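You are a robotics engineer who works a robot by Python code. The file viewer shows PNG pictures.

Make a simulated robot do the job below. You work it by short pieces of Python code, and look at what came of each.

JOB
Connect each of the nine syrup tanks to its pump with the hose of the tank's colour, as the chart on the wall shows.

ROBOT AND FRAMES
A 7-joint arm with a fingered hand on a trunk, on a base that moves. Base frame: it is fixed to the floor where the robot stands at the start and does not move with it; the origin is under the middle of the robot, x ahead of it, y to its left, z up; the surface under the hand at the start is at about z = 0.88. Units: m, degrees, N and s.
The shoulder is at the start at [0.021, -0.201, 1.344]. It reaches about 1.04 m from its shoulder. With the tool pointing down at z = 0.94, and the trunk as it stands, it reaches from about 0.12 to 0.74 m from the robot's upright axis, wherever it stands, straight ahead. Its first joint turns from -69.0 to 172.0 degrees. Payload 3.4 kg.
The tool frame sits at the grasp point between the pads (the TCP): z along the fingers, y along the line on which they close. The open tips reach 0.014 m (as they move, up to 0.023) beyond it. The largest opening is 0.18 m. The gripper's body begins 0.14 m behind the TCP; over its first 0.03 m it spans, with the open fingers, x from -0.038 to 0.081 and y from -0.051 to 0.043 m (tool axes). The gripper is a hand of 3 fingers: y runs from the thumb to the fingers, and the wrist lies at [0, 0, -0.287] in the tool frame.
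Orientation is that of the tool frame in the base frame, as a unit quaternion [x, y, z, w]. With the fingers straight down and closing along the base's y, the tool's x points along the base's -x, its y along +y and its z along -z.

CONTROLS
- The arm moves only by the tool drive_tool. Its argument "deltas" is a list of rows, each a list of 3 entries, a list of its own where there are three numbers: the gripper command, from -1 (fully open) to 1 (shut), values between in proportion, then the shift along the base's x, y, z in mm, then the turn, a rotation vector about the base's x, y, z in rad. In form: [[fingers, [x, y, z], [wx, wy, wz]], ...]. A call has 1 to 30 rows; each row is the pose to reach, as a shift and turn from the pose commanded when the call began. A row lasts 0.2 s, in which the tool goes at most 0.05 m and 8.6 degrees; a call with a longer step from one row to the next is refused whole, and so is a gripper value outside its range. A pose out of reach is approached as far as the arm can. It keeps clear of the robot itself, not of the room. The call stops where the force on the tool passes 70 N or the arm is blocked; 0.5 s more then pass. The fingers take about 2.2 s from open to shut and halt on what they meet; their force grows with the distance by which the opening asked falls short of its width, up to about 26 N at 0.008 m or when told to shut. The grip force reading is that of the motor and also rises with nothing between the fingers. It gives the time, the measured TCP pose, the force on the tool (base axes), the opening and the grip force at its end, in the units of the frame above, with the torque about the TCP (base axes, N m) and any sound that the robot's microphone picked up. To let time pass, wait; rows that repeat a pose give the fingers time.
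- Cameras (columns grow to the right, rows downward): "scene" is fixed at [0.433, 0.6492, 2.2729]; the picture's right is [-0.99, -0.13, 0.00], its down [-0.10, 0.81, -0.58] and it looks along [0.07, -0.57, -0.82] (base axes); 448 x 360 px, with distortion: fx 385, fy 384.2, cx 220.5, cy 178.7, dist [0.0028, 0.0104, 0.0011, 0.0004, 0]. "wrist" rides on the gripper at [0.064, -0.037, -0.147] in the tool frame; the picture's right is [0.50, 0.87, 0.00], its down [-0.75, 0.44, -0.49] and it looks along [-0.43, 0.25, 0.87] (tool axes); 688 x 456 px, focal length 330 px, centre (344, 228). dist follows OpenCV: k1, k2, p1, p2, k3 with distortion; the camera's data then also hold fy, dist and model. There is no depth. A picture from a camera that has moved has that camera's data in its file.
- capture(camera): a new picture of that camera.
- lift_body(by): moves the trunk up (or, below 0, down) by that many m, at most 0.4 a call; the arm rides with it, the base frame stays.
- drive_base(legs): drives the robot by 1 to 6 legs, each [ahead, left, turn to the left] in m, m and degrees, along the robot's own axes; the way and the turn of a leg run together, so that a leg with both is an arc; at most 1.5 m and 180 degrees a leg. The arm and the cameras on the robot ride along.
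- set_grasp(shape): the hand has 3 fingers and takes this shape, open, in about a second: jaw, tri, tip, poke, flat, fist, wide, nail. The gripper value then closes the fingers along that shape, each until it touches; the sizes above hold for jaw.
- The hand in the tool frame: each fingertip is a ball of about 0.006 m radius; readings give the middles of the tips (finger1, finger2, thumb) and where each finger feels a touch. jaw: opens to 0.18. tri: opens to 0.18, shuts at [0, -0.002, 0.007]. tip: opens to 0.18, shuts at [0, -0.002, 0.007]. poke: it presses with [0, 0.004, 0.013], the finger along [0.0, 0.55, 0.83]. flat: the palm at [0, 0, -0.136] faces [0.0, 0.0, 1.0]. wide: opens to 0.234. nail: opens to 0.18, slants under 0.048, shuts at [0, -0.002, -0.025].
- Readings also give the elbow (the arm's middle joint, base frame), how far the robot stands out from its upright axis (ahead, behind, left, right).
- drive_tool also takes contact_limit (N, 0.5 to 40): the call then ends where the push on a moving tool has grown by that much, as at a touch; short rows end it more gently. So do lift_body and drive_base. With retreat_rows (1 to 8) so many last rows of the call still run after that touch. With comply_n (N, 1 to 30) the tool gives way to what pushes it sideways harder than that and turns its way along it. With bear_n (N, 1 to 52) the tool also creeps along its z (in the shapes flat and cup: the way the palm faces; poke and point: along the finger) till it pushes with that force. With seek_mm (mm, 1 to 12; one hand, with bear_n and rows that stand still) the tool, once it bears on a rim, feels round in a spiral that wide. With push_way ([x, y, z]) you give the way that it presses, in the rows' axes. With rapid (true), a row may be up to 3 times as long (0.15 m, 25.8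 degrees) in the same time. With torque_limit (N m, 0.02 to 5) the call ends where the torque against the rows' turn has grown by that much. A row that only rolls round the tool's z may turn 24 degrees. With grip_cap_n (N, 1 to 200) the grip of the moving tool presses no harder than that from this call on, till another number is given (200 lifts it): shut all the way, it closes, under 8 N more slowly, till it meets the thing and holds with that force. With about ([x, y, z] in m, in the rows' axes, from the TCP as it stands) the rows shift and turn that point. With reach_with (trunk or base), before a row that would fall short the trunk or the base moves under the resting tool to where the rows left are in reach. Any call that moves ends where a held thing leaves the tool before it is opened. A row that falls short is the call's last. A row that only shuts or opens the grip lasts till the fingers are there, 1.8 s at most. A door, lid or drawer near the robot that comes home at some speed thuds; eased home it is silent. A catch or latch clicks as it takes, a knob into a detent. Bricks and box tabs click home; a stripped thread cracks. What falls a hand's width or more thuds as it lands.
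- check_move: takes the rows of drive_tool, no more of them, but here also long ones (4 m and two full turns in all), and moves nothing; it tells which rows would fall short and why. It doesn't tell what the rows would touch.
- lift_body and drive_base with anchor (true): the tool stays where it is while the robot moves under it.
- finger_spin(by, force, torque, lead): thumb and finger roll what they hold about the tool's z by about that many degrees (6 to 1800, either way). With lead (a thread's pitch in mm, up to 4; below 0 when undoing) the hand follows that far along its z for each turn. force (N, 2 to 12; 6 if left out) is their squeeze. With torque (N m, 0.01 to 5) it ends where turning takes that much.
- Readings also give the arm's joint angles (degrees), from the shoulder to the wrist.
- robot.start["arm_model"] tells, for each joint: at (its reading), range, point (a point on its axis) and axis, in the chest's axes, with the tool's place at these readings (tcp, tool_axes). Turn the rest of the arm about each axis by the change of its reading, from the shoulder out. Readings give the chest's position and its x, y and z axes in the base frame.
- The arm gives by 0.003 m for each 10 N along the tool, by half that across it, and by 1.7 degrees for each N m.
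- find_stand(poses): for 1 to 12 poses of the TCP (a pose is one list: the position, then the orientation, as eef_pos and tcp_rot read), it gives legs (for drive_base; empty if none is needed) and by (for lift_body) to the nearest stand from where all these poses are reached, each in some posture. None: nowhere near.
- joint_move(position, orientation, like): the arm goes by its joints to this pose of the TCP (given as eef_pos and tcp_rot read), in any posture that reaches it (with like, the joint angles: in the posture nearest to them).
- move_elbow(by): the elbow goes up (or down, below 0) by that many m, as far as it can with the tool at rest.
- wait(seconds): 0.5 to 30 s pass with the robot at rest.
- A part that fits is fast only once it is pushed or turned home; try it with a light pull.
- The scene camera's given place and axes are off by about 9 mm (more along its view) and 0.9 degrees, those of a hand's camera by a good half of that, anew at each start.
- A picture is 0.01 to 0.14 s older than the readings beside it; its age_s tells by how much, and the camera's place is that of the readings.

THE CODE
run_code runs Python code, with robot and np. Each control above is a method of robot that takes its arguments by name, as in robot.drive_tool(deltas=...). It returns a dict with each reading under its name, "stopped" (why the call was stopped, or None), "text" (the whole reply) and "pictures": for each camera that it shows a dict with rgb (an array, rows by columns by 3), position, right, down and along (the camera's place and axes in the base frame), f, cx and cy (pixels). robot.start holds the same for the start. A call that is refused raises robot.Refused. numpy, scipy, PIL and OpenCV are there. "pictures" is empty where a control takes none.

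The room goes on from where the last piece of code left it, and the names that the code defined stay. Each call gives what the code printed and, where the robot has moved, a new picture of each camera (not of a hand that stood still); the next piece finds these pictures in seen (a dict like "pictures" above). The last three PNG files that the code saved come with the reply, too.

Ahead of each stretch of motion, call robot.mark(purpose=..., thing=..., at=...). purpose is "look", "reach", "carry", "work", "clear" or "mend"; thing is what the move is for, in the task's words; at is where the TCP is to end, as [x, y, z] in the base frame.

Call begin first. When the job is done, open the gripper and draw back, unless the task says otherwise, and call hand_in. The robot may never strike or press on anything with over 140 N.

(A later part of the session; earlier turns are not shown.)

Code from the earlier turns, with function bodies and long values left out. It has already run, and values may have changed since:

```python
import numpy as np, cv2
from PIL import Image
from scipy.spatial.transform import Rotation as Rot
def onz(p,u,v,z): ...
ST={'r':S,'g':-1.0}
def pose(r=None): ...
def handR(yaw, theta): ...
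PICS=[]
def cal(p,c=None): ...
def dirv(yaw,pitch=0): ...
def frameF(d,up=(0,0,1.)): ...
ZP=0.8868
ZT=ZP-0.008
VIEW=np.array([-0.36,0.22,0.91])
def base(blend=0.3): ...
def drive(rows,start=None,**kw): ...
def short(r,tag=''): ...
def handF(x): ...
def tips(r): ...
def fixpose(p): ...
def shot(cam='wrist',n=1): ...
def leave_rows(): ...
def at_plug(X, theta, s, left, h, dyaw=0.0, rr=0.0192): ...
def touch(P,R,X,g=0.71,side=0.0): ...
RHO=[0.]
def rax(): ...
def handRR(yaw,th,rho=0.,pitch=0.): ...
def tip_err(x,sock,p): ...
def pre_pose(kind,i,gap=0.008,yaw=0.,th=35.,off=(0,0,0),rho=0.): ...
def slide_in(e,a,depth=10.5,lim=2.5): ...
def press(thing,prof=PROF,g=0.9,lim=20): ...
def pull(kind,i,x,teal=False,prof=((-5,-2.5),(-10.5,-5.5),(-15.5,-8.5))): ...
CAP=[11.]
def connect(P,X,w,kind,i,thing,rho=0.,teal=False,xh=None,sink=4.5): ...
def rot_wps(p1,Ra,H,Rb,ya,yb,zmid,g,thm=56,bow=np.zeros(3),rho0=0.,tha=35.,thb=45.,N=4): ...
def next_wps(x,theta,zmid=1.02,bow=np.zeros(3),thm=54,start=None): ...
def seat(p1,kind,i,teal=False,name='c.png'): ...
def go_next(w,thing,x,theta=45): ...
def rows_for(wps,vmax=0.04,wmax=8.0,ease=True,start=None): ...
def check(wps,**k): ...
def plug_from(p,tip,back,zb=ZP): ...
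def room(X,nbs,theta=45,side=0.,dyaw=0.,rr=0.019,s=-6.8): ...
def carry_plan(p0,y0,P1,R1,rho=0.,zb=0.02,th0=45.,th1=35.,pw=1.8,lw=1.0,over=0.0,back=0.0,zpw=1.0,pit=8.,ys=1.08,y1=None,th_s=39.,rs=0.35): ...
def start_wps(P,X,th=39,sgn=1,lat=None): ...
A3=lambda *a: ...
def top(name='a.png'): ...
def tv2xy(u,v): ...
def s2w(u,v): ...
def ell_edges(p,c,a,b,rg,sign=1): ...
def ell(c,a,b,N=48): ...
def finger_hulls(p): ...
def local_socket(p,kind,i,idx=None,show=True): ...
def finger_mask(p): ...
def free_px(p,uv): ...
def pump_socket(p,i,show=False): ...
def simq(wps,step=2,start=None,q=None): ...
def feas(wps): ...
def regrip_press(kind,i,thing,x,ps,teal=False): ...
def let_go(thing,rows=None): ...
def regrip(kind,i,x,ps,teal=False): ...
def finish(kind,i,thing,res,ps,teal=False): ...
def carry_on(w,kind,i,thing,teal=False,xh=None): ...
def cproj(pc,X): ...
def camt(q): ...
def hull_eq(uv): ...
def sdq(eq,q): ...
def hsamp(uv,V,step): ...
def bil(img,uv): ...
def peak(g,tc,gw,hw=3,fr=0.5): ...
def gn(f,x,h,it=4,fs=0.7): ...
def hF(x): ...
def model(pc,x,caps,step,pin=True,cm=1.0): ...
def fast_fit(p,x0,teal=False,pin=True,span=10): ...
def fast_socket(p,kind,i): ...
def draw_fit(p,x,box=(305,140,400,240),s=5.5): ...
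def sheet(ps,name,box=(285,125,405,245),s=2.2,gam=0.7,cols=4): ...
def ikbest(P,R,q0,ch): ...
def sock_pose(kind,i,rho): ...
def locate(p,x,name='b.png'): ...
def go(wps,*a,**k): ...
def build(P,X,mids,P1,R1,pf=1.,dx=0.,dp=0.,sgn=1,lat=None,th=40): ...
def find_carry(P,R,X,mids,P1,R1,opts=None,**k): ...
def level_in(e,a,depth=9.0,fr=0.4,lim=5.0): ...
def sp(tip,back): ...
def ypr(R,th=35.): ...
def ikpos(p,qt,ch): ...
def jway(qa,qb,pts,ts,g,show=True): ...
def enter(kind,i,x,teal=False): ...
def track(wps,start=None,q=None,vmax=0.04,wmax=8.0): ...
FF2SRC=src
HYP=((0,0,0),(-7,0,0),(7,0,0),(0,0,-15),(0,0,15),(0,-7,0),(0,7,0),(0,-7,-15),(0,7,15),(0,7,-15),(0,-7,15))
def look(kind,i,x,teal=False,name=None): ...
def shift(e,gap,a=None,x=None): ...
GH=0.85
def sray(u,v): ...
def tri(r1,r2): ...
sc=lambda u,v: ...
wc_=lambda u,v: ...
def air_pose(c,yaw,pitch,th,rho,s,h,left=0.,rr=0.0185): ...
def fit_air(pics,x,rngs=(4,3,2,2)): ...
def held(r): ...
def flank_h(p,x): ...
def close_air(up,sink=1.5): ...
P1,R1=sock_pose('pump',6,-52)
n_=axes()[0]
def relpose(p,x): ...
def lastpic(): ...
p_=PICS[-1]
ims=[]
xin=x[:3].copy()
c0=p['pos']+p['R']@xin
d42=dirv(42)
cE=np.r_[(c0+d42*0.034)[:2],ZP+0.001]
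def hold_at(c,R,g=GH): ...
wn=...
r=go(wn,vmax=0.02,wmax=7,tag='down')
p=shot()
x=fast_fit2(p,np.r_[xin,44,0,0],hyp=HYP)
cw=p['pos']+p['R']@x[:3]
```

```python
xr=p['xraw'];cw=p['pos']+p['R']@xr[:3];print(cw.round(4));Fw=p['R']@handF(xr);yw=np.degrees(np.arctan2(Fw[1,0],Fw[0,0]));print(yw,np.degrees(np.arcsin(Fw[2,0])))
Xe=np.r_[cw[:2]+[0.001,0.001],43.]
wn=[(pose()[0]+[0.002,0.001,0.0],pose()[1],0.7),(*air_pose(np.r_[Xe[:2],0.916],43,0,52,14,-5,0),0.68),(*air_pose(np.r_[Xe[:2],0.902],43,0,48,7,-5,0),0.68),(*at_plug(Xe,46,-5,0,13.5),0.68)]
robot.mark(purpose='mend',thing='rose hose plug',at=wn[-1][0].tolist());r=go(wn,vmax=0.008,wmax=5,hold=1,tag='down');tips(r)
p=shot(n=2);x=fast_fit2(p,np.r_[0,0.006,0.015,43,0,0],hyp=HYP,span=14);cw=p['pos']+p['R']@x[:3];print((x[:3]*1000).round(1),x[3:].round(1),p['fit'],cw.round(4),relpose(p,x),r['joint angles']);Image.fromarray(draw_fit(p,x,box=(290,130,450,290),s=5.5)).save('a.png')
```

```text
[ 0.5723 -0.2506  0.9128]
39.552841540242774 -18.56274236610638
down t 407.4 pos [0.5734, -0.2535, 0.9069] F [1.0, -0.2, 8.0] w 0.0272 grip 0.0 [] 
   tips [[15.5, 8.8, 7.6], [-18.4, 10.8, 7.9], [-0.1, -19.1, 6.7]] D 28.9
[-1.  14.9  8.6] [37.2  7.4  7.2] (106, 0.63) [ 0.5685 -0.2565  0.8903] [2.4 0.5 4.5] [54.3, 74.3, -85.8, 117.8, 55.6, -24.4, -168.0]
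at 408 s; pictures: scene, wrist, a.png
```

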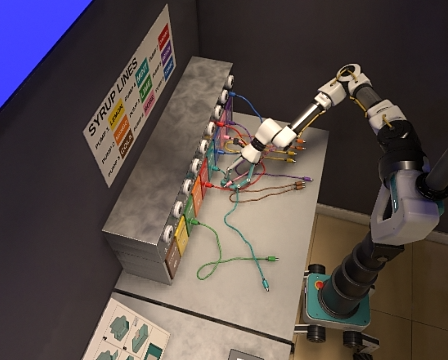

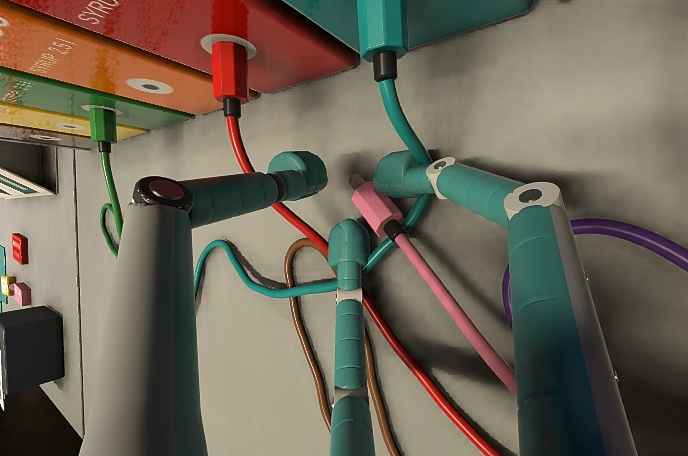

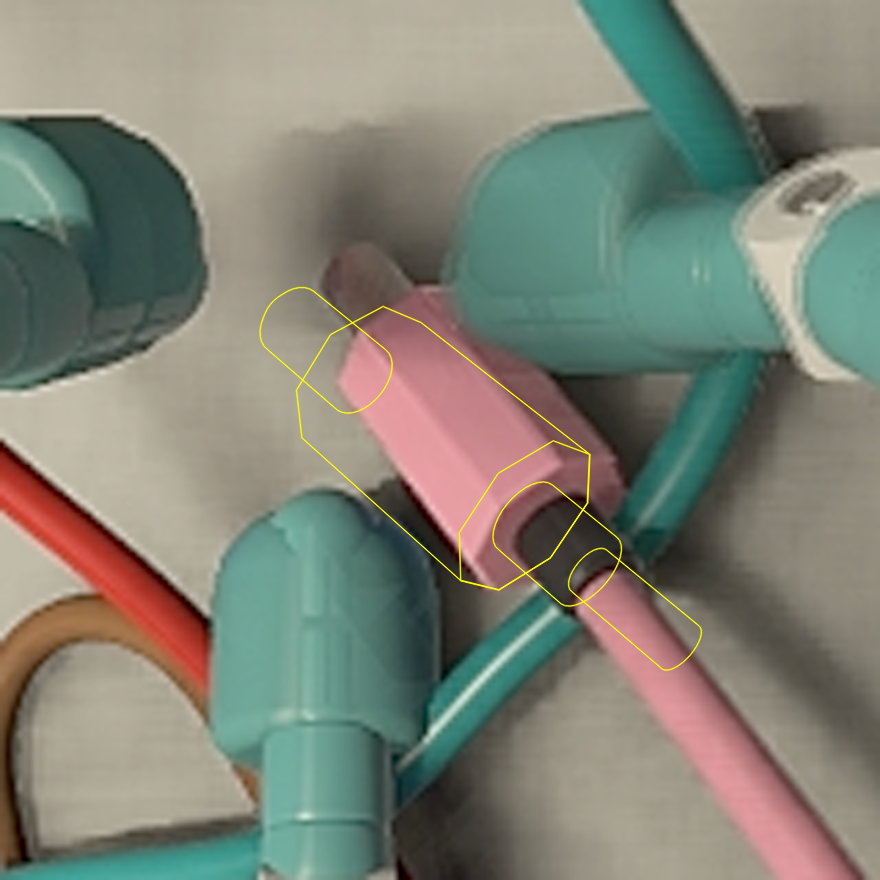

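```python
Xg=plug_from(p,(352,176),(400,238),zb=ZP+0.003);print(Xg);Xn=locate(p,Xg,'b.png');F=frameF(dirv(43));c=np.r_[Xn[:2],ZT];pp,Rm=pose()
print([((pp+Rm@np.array(t)-c)@frameF(dirv(Xn[2]))*1000).round(1) for t in ST['r']['fingertips']])
pb,Rb=base(0);wn=[(pb+F@[-0.013,0.0,0.0005],Rb,0.68)];print(feas(wn))
r=go(wn,vmax=0.004,hold=1,tag='back');tips(r)
p=shot(n=2);Image.fromarray(draw_fit(p,None,box=(290,130,450,290),s=5.5)).save('a.png');print(r['joint angles'])
```

```text
[ 0.5685 -0.2608 36.3623]
plug [ 0.5695 -0.259  34.6173] moved [ 1.   1.9 -1.7] rms 0.62 frac 0.74
[array([  7.7, -13.4,  16.8]), array([ 1.5, 19.9, 14.6]), array([24.4,  5.2, 36.7])]
(True, 'every row is in reach')
back t 409.7 pos [0.5629, -0.2605, 0.9073] F [2.4, 2.1, 7.4] w 0.0289 grip 0.0 [] 
   tips [[17.1, 8.6, 6.2], [-18.0, 9.6, 7.6], [-0.1, -19.1, 6.7]] D 28.2
[54.1, 76.0, -86.2, 118.7, 57.1, -23.4, -169.4]
at 410 s; pictures: scene, wrist, b.png, a.png
```

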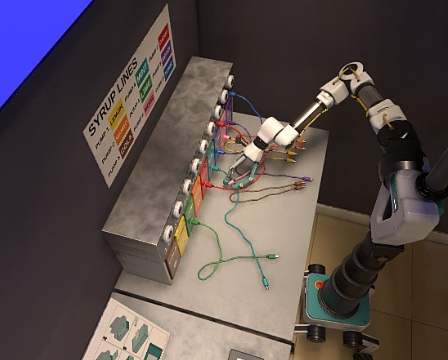

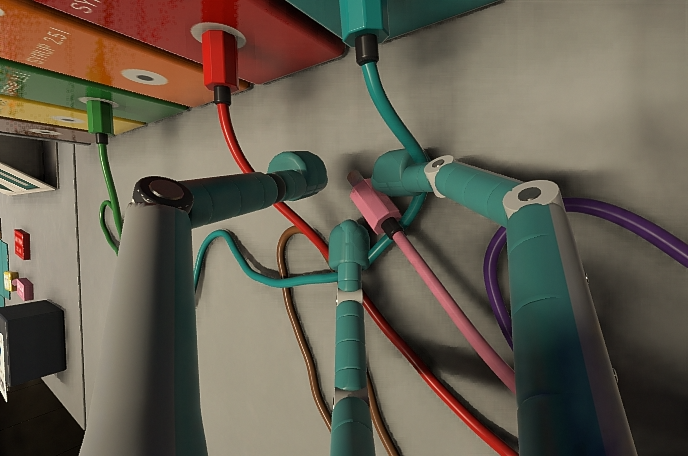

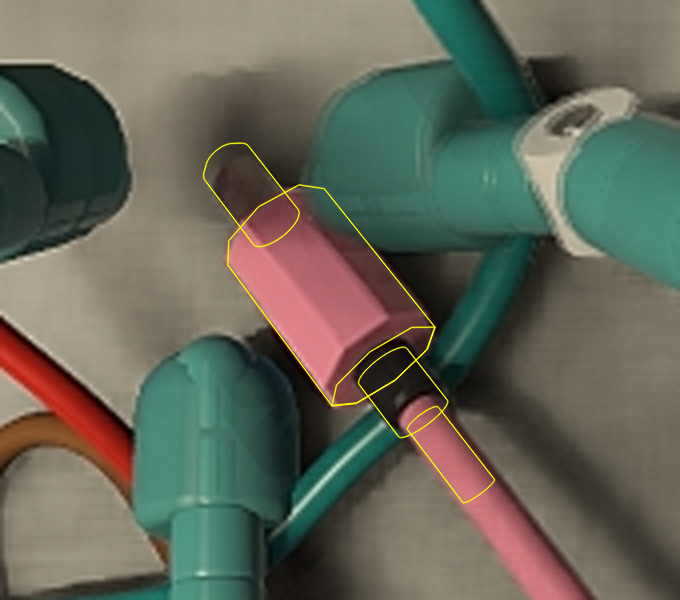

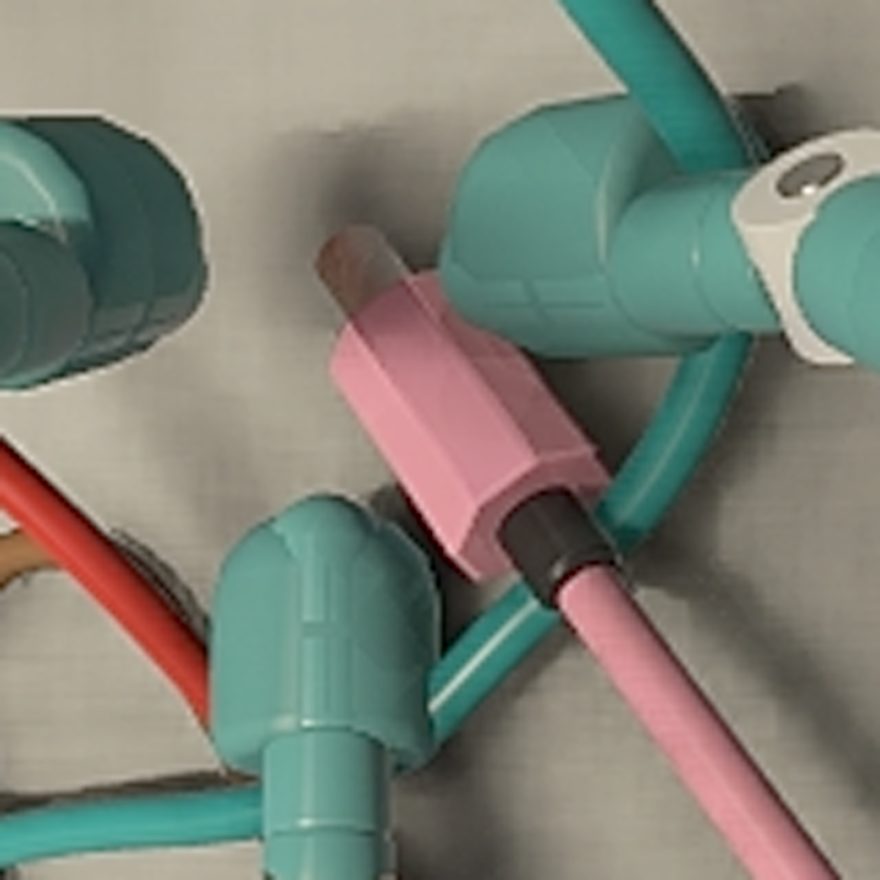

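```python
c1=np.array([0.570,-0.2485,0.916])
wn=[(*air_pose(np.r_[0.566,-0.256,0.903],41,0,48,7,-3,2),0.68),(*air_pose(c1,41,-10,44,16,-6,4),0.68),(*air_pose(c1,41,-13,44,20,-8,16),0.68)]
print(feas(wn));robot.mark(purpose='mend',thing='rose hose plug',at=wn[-1][0].tolist());r=go(wn,vmax=0.009,wmax=5,hold=1,tag='up');tips(r)
p=shot(n=2);Image.fromarray(draw_fit(p,None,box=(290,130,450,290),s=5.5)).save('a.png');print(r['joint angles'])
```

```text
(True, 'every row is in reach')
up t 416.1 pos [0.5617, -0.2431, 0.9398] F [0.4, 0.5, 0.3] w 0.0279 grip 0.1 [] 
   tips [[18.0, 11.5, 7.8], [-18.2, 9.8, 8.4], [-0.1, -19.1, 6.7]] D 29.7
[54.3, 70.7, -83.7, 129.2, 31.1, -52.5, -155.7]
at 416 s; pictures: scene, wrist, a.png
```

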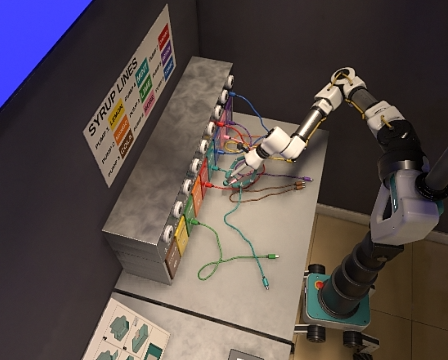

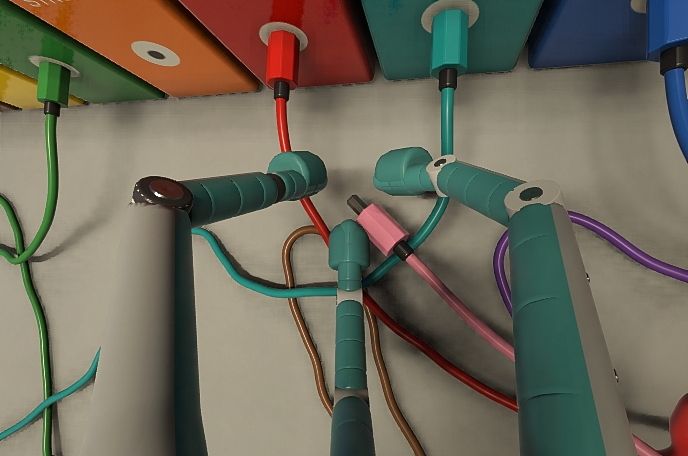

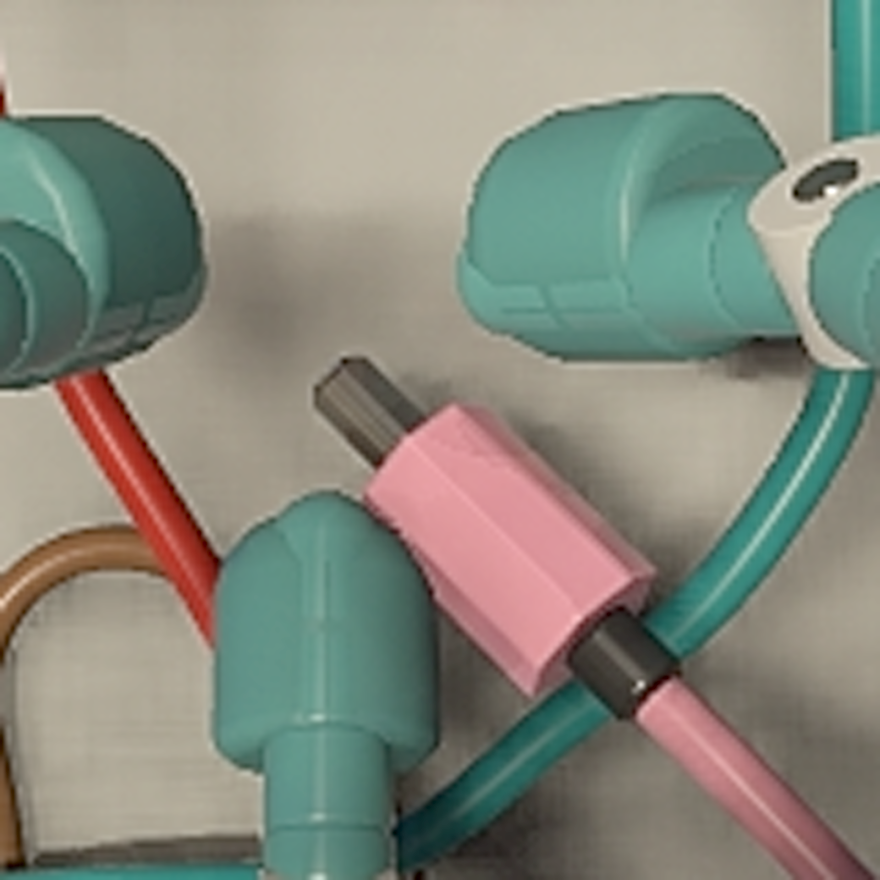

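```python
def fit_free(p,tip,back,z,name='b.png'):
    pc=cal(p);best=None
    for pt in (-18,-8,2):
        t=onz(pc,*tip,z+0.026*np.sin(np.radians(pt)));b=onz(pc,*back,z-0.022*np.sin(np.radians(pt)));d=t-b;d/=np.linalg.norm(d);yw=np.degrees(np.arctan2(d[1],d[0]));c=(t*22+b*27)/49
        F=p['R'].T@frameF(d);th=np.degrees(np.arctan2(-F[1,0],F[2,0]));x0=np.r_[p['R'].T@(c-p['pos']),th,np.degrees(np.arcsin(-F[0,0])),0]
        q=dict(p);q['tips']=p['tips'].copy();x=fit_x(q,x0);cw=p['pos']+p['R']@x[:3];Fw=p['R']@handF(x)
        o=np.r_[cw,np.degrees([np.arctan2(Fw[1,0],Fw[0,0]),np.arcsin(Fw[2,0])])];print(pt,o.round(4),(x[:3]*1000).round(1),x[3:].round(1),q['fit'],relpose(p,x))
        sc_=q['fit'][0]/max(q['fit'][1],0.3)
        if best is None or sc_>best[0]: best=(sc_,x,o)
    Image.fromarray(draw_fit(p,best[1],box=(290,130,450,290),s=5)).save(name);return best[1],best[2]
src=FF2SRC.replace("def fast_fit2(","def fast_fit3(").replace("xm=(tp[0,0]+tp[1,0])/2","xm=x0[0]").replace("sig=np.array([0.0008,0.003,0.003,8,sy,10])","sig=np.array([0.004,0.004,0.006,8,sy,10])").replace("o=np.array([280,125])","o=np.array([290,135])").replace("lab[125:275,280:430]","lab[135:285,290:440]")
exec(src)
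fit_x=lambda q,x0:fast_fit3(q,x0,hyp=((0,0,0),(0,0,-15),(0,0,15),(0,0,-22),(0,0,8),(0,0,-8)),span=5,sy=8)
x,o=fit_free(p,(351,199),(410,257),0.921)
```

```text
-18 [ 0.5491 -0.2566  0.9169 40.9764 -7.5051] [-7.2 26.8  8.3] [49.5 -1.8  1. ] (286, 0.46) [12.2 -7.1 10.6]
-8 [ 0.5491 -0.2565  0.9168 40.9867 -7.4327] [-7.2 26.8  8.4] [49.5 -1.8 -0.1] (283, 0.46) [12.2 -7.1 10.7]
2 [ 0.5491 -0.2565  0.9167 40.978  -7.3885] [-7.3 26.9  8.4] [49.6 -1.8  0.8] (283, 0.46) [12.1 -7.2 10.8]
at 416 s; pictures: b.png
```

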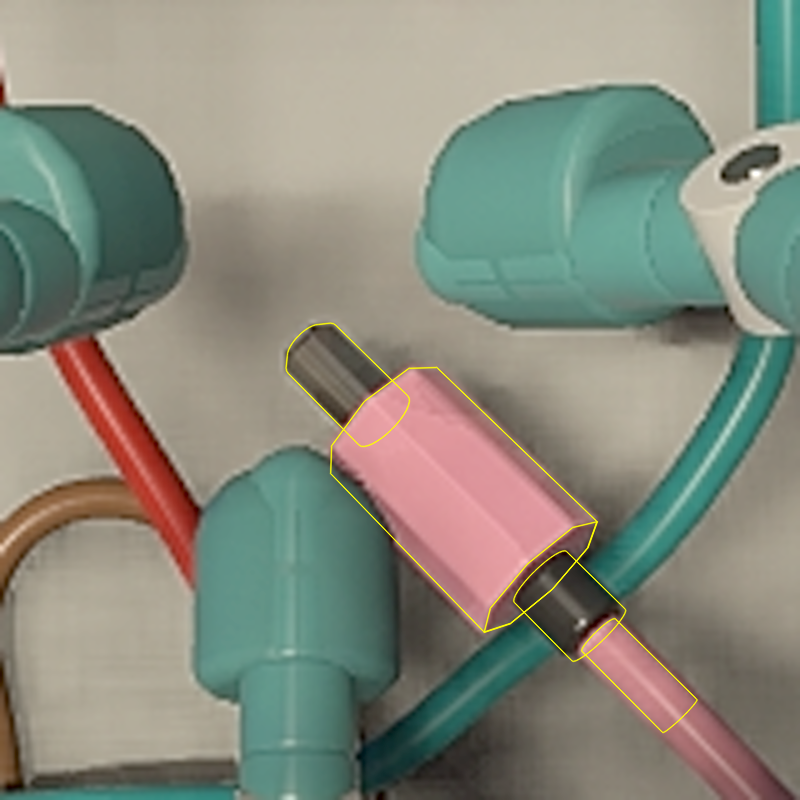

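```python
c=o[:3];yw,pt=o[3],o[4]
wn=[(*air_pose(c,yw,pt,45,19,9,8),0.69),(*air_pose(c,yw,pt,45,19,8,-2),0.69)]
robot.mark(purpose='mend',thing='rose hose plug',at=(wn[-1][0]+dirv(yw)*0.03).tolist());r=go(wn,vmax=0.007,wmax=5,hold=1,tag='down')
p=shot();x=fit_x(p,np.r_[p['R'].T@(c-p['pos']),45,0,0]);rp=relpose(p,x);print(rp,x[3:].round(1),p['fit']);im1=draw_fit(p,x,box=(290,130,450,290),s=4)
if abs(rp[1])<3.5 and rp[2]<2.6 and 4.5<rp[0]<11.5:
    Z=[0,0,0];Fh=pose()[1]@handR(0,45).T;e_=-Fh[:,1]*rp[1]*0.7-Fh[:,2]*1.0;d_=dirv(yw+2)
    r=drive([[0.75,(e_*0.7).tolist(),Z],[GH,e_.tolist(),Z]]+[[GH,(e_+d_*f+[0,0,h]).tolist(),Z] for f,h in ((4,2),(13,2),(24,0),(32,-3),(34,-5))],grip_cap_n=8);short(r,'draw');tips(r)
    p=shot();x=fit_x(p,x);print(relpose(p,x),x[3:].round(1),p['fit'],(p['pos']+p['R']@x[:3]).round(4));im1=np.hstack([im1,draw_fit(p,x,box=(290,130,450,290),s=4)])
Image.fromarray(im1).save('a.png')
```

```text
down t 417.6 pos [0.5537, -0.2468, 0.9218] F [0.0, 0.6, 0.6] w 0.0278 grip 0.0 [] 
[11.2  1.6 -7.9] [ 40.3   4.9 -23. ] (295, 0.49)
draw t 420.0 pos [0.5795, -0.2261, 0.9156] F [-0.8, -1.2, 1.1] w 0.0128 grip 1.1 ['touch: [[0.0092, 0.006, 0.0084], [-0.0087, 0.0048, 0.0082], -]'] 
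   tips [[12.9, 5.4, 7.5], [-12.2, 4.9, 8.0], [-0.5, -11.0, 7.4]] D 16.1
[7.4 0.8 1. ] [42.   1.4 -0.6] (245, 0.3) [ 0.5781 -0.2329  0.9086]
at 420 s; pictures: scene, wrist, a.png
```

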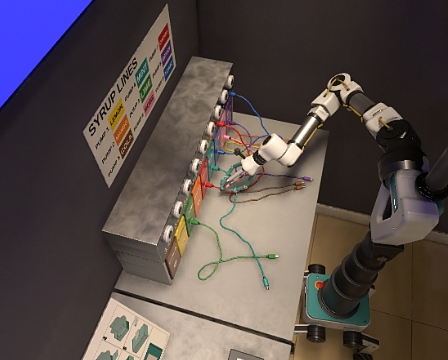

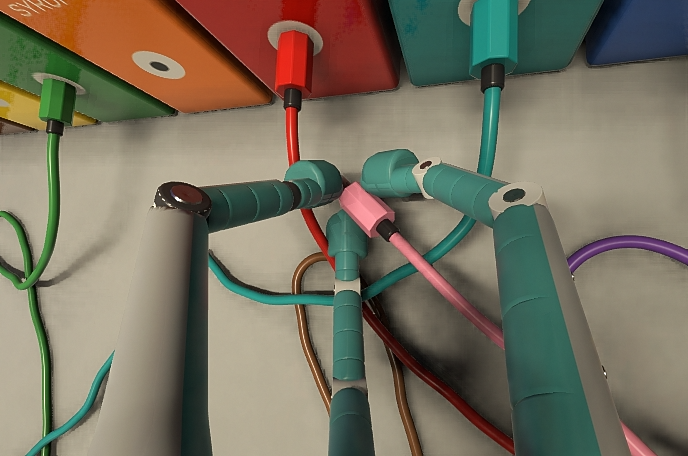

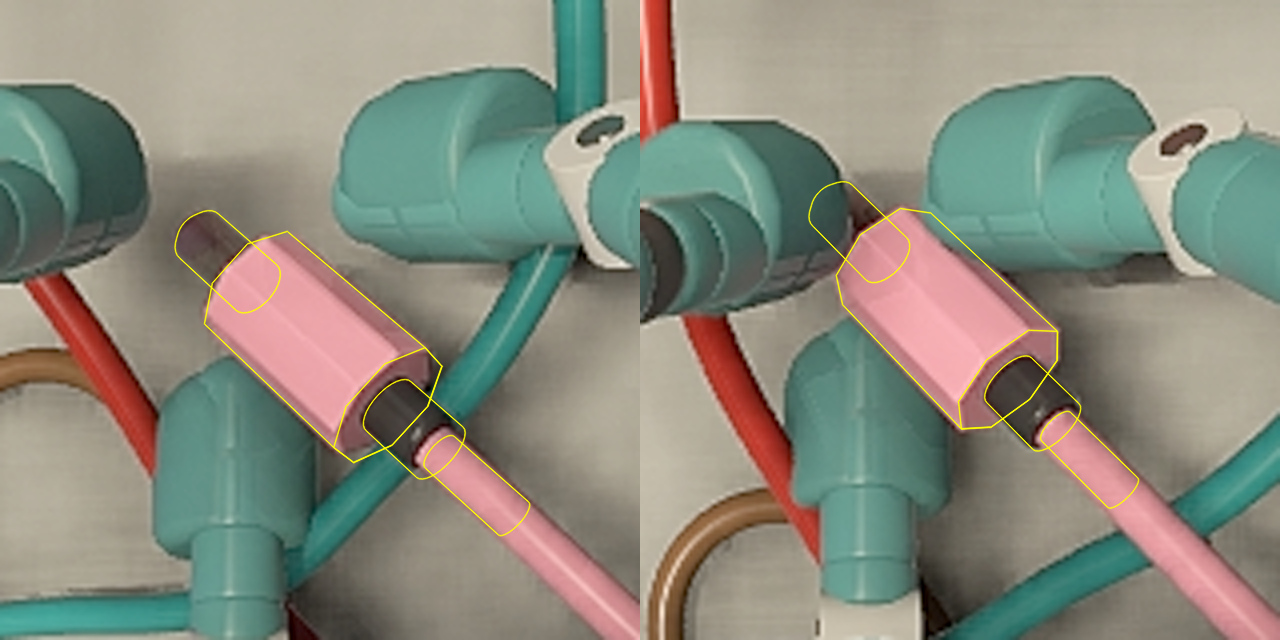

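```python
c=p['pos']+p['R']@x[:3];c2=c+[-0.001,-0.001,-0.005];pp,Rc=pose()
wn=[(pp+[0,0,-0.003],Rc,0.74),(*air_pose(c2,42,-14,44,17,1,-1),0.69),(*air_pose(c2,42,-18,43,16,-7,-3),0.69)]
print(feas(wn));r=go(wn,vmax=0.006,wmax=4,hold=2,tag='back');print(r['joint angles'])
p=shot(n=2);x=fit_x(p,np.r_[p['R'].T@(c2-p['pos']),43,0,0]);rp=relpose(p,x);print(rp,(x[:3]*1000).round(1),x[3:].round(1),p['fit'],(p['pos']+p['R']@x[:3]).round(4));Image.fromarray(draw_fit(p,x,box=(290,130,450,290),s=5)).save('a.png')
```

```text
(True, 'every row is in reach')
back t 422.1 pos [0.5731, -0.2333, 0.9106] F [0.0, 1.0, 0.9] w 0.0263 grip 0.0 ['mean force: [0.7, 0.32, 0.55]'] 
[57.0, 66.3, -85.0, 123.8, 39.7, -53.4, -160.1]
[  6.2   7.2 -22. ] [  6.4  -3.5 -10.4] [ 35.5   3.2 -23. ] (68, 0.57) [ 0.5727 -0.239   0.9231]
at 422 s; pictures: scene, wrist, a.png
```

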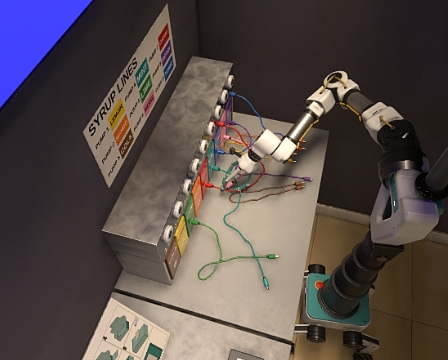

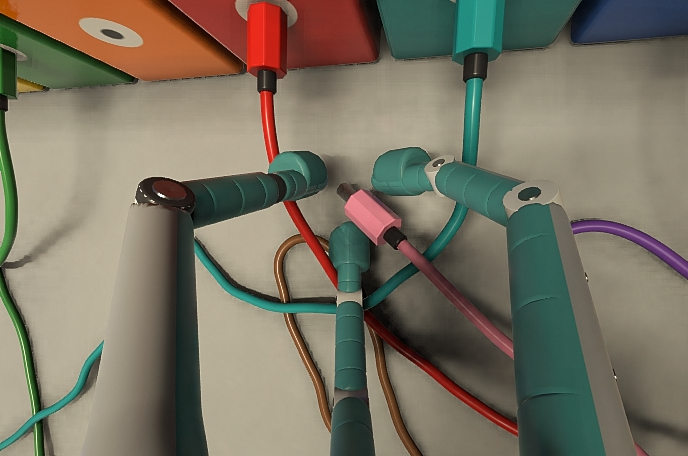

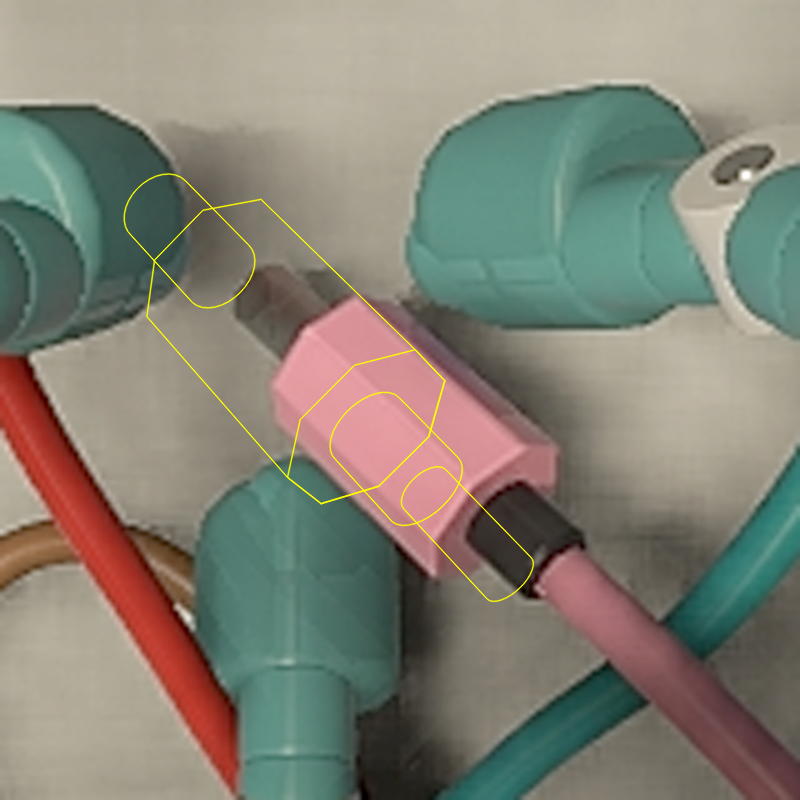

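```python
x,o=fit_free(p,(340,189),(402,245),0.908)
```

```text
-18 [  0.5637  -0.2473   0.9082  44.6813 -20.0185] [ 1.6 13.9 -3.7] [41.7  3.  -0.1] (312, 0.37) [10.4  2.5 -5.1]
-8 [  0.5637  -0.2473   0.9082  44.6932 -20.0082] [ 1.6 13.9 -3.7] [41.7  3.   0.2] (311, 0.37) [10.4  2.5 -5.1]
2 [ 0.5638 -0.2462  0.9046 42.8302 -9.8394] [ 0.1 14.7 -0.3] [51.1 -1.4  2.7] (200, 0.54) [ 8.   0.9 -3.6]
at 422 s; pictures: b.png
```

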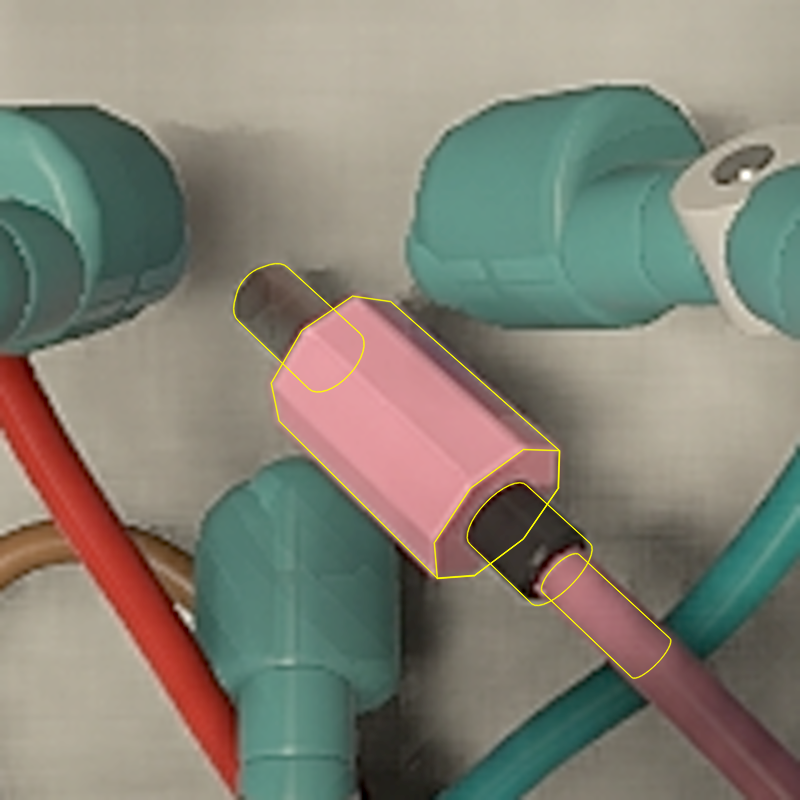

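```python
c=o[:3]+pose()[1]@VIEW*0.0015;yw,pt=o[3],o[4]
wn=[(*air_pose(c,yw,pt,44,18,1,-3.5),0.69),(*air_pose(c,yw,pt,45,19,-7,-4),0.69)]
print(feas(wn));robot.mark(purpose='reach',thing='rose hose plug',at=wn[-1][0].tolist());r=go(wn,vmax=0.005,wmax=4,hold=1,tag='back');print(r['joint angles'])
p=shot(n=2);x=fast_fit3(p,np.r_[p['R'].T@(c-p['pos']),45,0,0],hyp=((0,0,0),(-5,0,0),(5,0,0)),span=14,sy=8);rp=relpose(p,x);print(rp,(x[:3]*1000).round(1),x[3:].round(1),p['fit'],(p['pos']+p['R']@x[:3]).round(4));Image.fromarray(draw_fit(p,x,box=(290,130,450,290),s=5)).save('a.png')
```

```text
(True, 'every row is in reach')
back t 423.6 pos [0.5595, -0.2457, 0.9148] F [-0.5, 0.1, 0.0] w 0.0269 grip 0.1 [] 
[58.5, 67.3, -86.1, 125.9, 40.2, -57.6, -164.4]
[-2.1  0.9  2.2] [ 0.8  9.8 10.3] [ 52.1  -2.2 -13.6] (228, 0.48) [ 0.5594 -0.2546  0.9011]
at 424 s; pictures: scene, wrist, a.png
```

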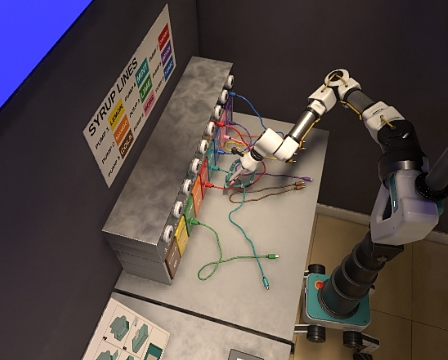

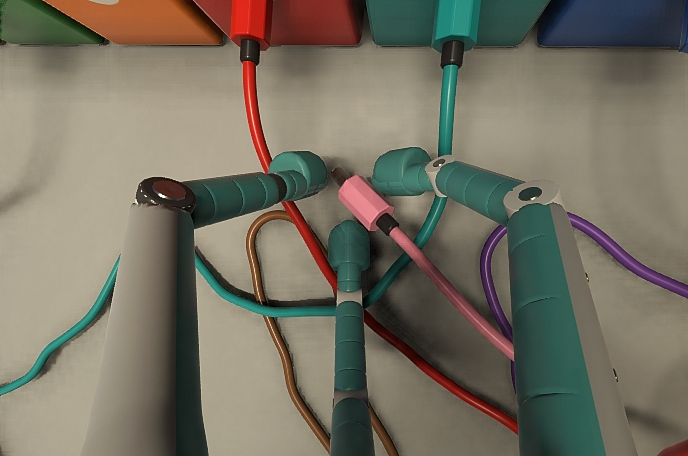

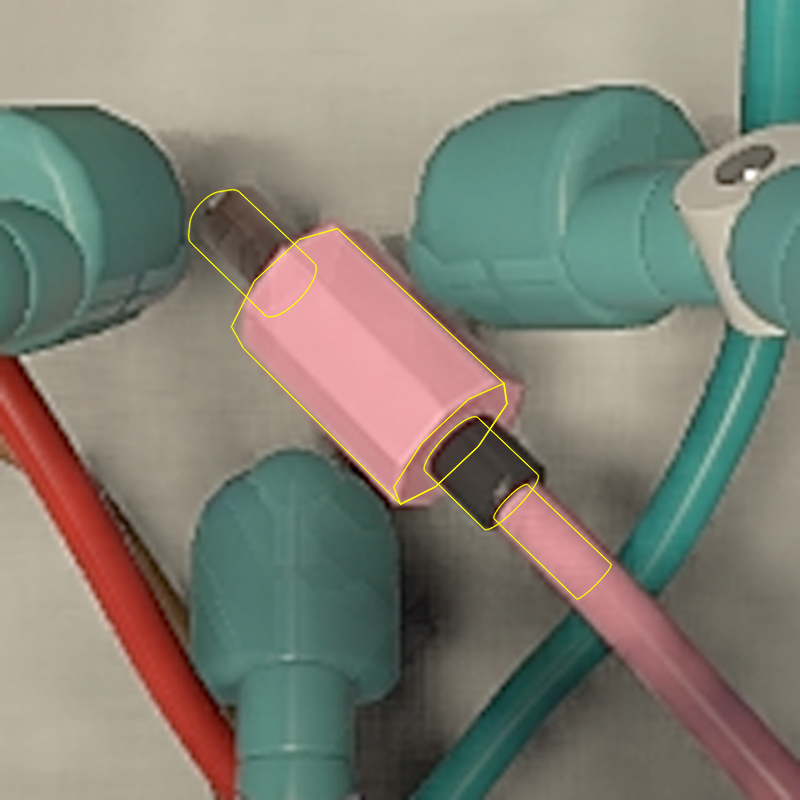

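```python
x,o=fit_free(p,(334,172),(395,232),0.905);x2,o2=fit_free(p,(334,172),(395,232),0.910,'c.png')
```

```text
-18 [  0.5588  -0.2561   0.9075  44.6651 -18.56  ] [3.3 8.8 4.3] [46.6 -0.4 18.6] (280, 0.51) [ 1.1  3.4 -3.1]
-8 [  0.5591  -0.2561   0.9069  43.9905 -17.7841] [3.3 9.  4.9] [47.1 -1.2  4.1] (251, 0.49) [ 0.7  3.4 -2.6]
2 [ 0.56   -0.2543  0.8999 43.2746 -4.0602] [ 0.7  9.7 11.6] [59.9 -6.4 11.7] (212, 0.49) [-2.6  0.8  3.6]
-18 [  0.5589  -0.2561   0.9074  44.3539 -18.5618] [3.3 8.9 4.4] [ 46.5  -0.6 -28.1] (282, 0.55) [ 1.   3.4 -3. ]
-8 [  0.5589  -0.2559   0.907   44.5247 -17.2088] [3.1 8.8 4.8] [47.8 -0.9 18.5] (262, 0.48) [ 0.6  3.2 -2.7]
2 [ 0.5597 -0.2547  0.9025 43.336  -4.6275] [1.5 9.3 9.2] [ 59.3  -6.1 -29.9] (222, 0.5) [-1.8  1.7  1.2]
at 424 s; pictures: b.png, c.png
```

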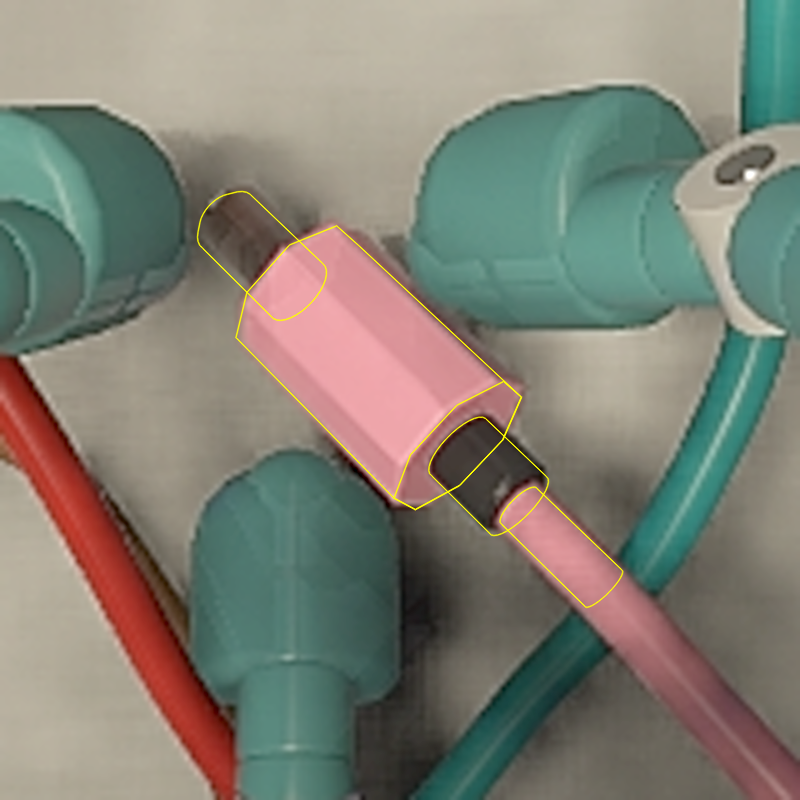

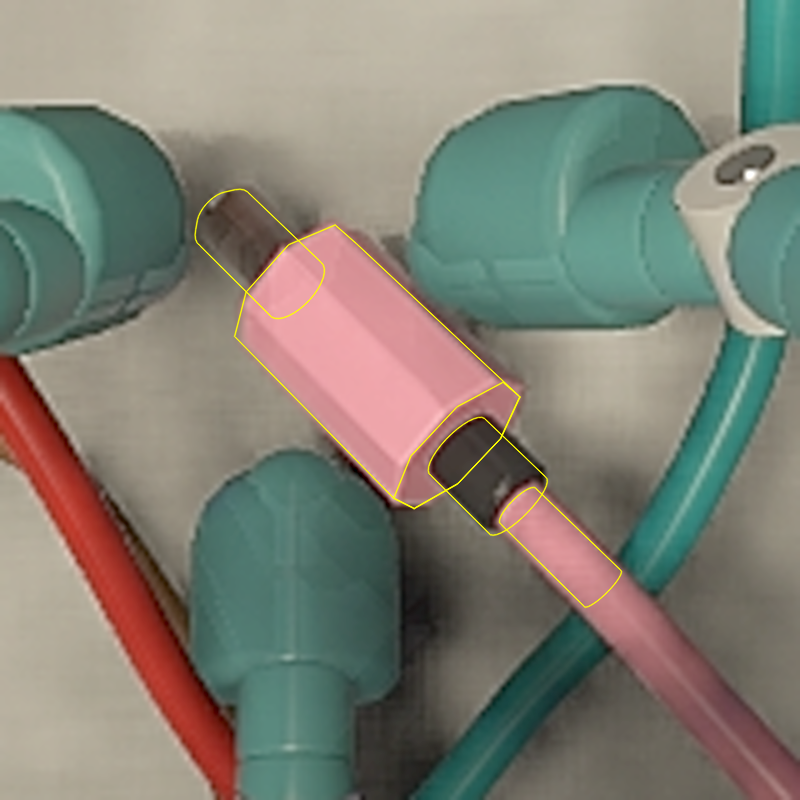

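```python
c=o[:3].copy();yw,pt=o[3],-19
wn=[(*air_pose(c,yw,pt,42,14,-8.5,-3.2,left=1),0.69)]
print(feas(wn));r=go(wn,vmax=0.004,wmax=3,hold=1,tag='back');print(r['joint angles'])
p=shot(n=2);x=fast_fit3(p,np.r_[p['R'].T@(c-dirv(yw,pt)*0.003-p['pos']),42,0,0],hyp=((0,0,0),(0,0,5),(0,0,-5)),span=9,sy=8);rp=relpose(p,x);print(rp,(x[:3]*1000).round(1),x[3:].round(1),p['fit'],(p['pos']+p['R']@x[:3]).round(4));Image.fromarray(draw_fit(p,x,box=(290,130,450,290),s=5)).save('a.png')
```

```text
(True, 'every row is in reach')
back t 425.2 pos [0.5522, -0.2573, 0.9181] F [0.9, 0.4, 0.8] w 0.026 grip 0.1 [] 
[57.7, 71.7, -84.9, 125.6, 46.0, -49.4, -166.4]
[-6.6  3.6  0.1] [ 3.9  5.  13. ] [40.1 -1.2  0.1] (236, 0.37) [ 0.559  -0.2623  0.9038]
at 425 s; pictures: scene, wrist, a.png
```

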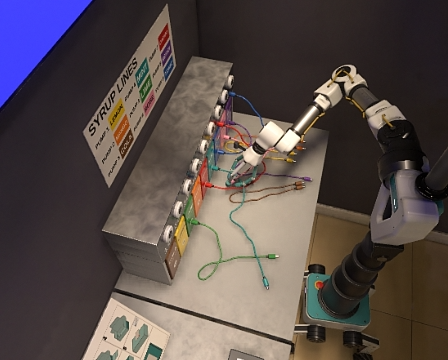

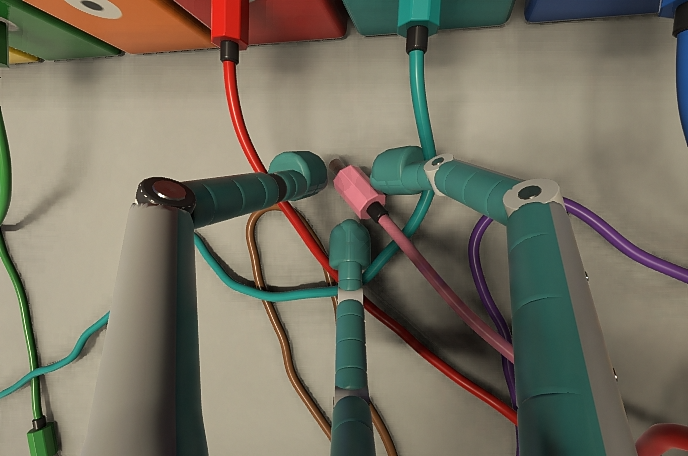

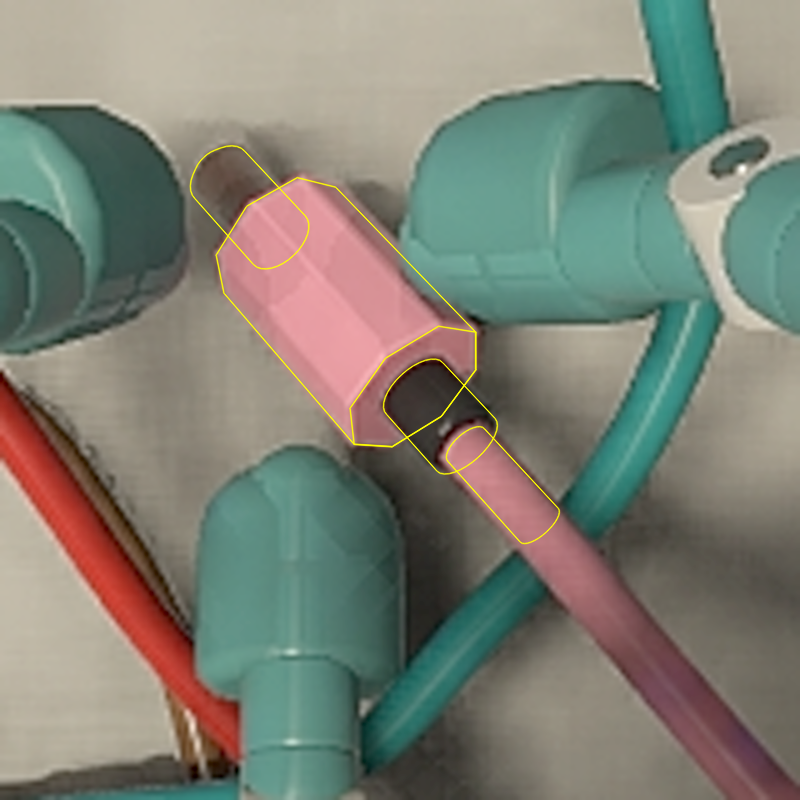

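```python
pp,Rc=base();Fh=Rc@handR(0,40).T;lat_=Fh[:,1];up=Fh[:,2];mid=Rc@np.array([0,0.009,0.007])*1000;rv=lat_*np.radians(2.5)-Fh[:,0]*np.radians(5.5)
dsp=np.cross(rv,-mid)-Fh[:,0]*1.0-up*1.5-lat_*0.5
Pg=pp+dsp/1000;Rg=Rot.from_rotvec(rv).as_matrix()@Rc;print(ypr(Rg,42.5))
wc=[(Pg+[0.002,0.001,0.02],handRR(42,54,14),GH),(Pg+[0.006,-0.002,0.062],handRR(33,44,-2),GH),(A3(0.565,-0.266,1.03),handRR(20,37,-21),GH),(A3(0.572,-0.28,1.085),handRR(5,35,-41),GH),(P1-n_*0.016+[0,0,-0.004],R1,GH),(P1,R1,GH)]
Q,e_,dq=track([(Pg,Rg,0.7)]+wc);okf,t=feas([(Pg,Rg,0.7)]+wc);print(dq.round(0),e_,t)
if okf and e_<0.002:
    d2=dsp-up*1.2
    r=drive([[0.69,(dsp*0.6).tolist(),(rv*0.6).tolist()],[0.70,dsp.tolist(),rv.tolist()],[0.72,dsp.tolist(),rv.tolist()],[0.77,d2.tolist(),rv.tolist()],[GH,d2.tolist(),rv.tolist()],[GH,d2.tolist(),rv.tolist()]],start=(pp,Rc),grip_cap_n=CAP[0]);short(r,'close');tips(r)
    RHO[0]=-52;t=np.array(r['fingertips'])*1000
    if held(r) and (t[0,1]+t[1,1])/2-t[2,1]>14.5: ok,x,ps=carry_on(wc,'pump',6,'rose hose plug')
    else: print('poor hold');p=shot();x=fast_fit2(p,np.r_[0,0.004,0.013,40,0,0],hyp=HYP);print(x,flank_h(p,x));Image.fromarray(draw_fit(p,x)).save('a.png')
```

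```text
[ 44.2523  19.5516 -20.9694]
[ 3.  3.  3.  2. 20.  6. 27.] 4.6597798072574424e-05 every row is in reach
close t 427.5 pos [0.5512, -0.2582, 0.9154] F [0.0, -0.7, 0.3] w 0.018 grip 11.2 ['mean force: [-0.22, 0.06, -0.07]', 'touch: [[0.0073, 0.0045, 0.0055], [-0.0091, 0.0047, 0.0057], [0.0001, -0.005, 0.0072]]'] 
   tips [[11.6, 5.6, 5.7], [-12.9, 5.4, 5.9], [0.1, -7.9, 3.7]] D 13.4
poor hold
[ 0.0004  0.0011  0.0148 38.3779 -3.6909  3.2878] (np.float64(2.9609966998216932), np.float64(-9.460676049780151))
at 428 s; pictures: scene, wrist, a.png
```

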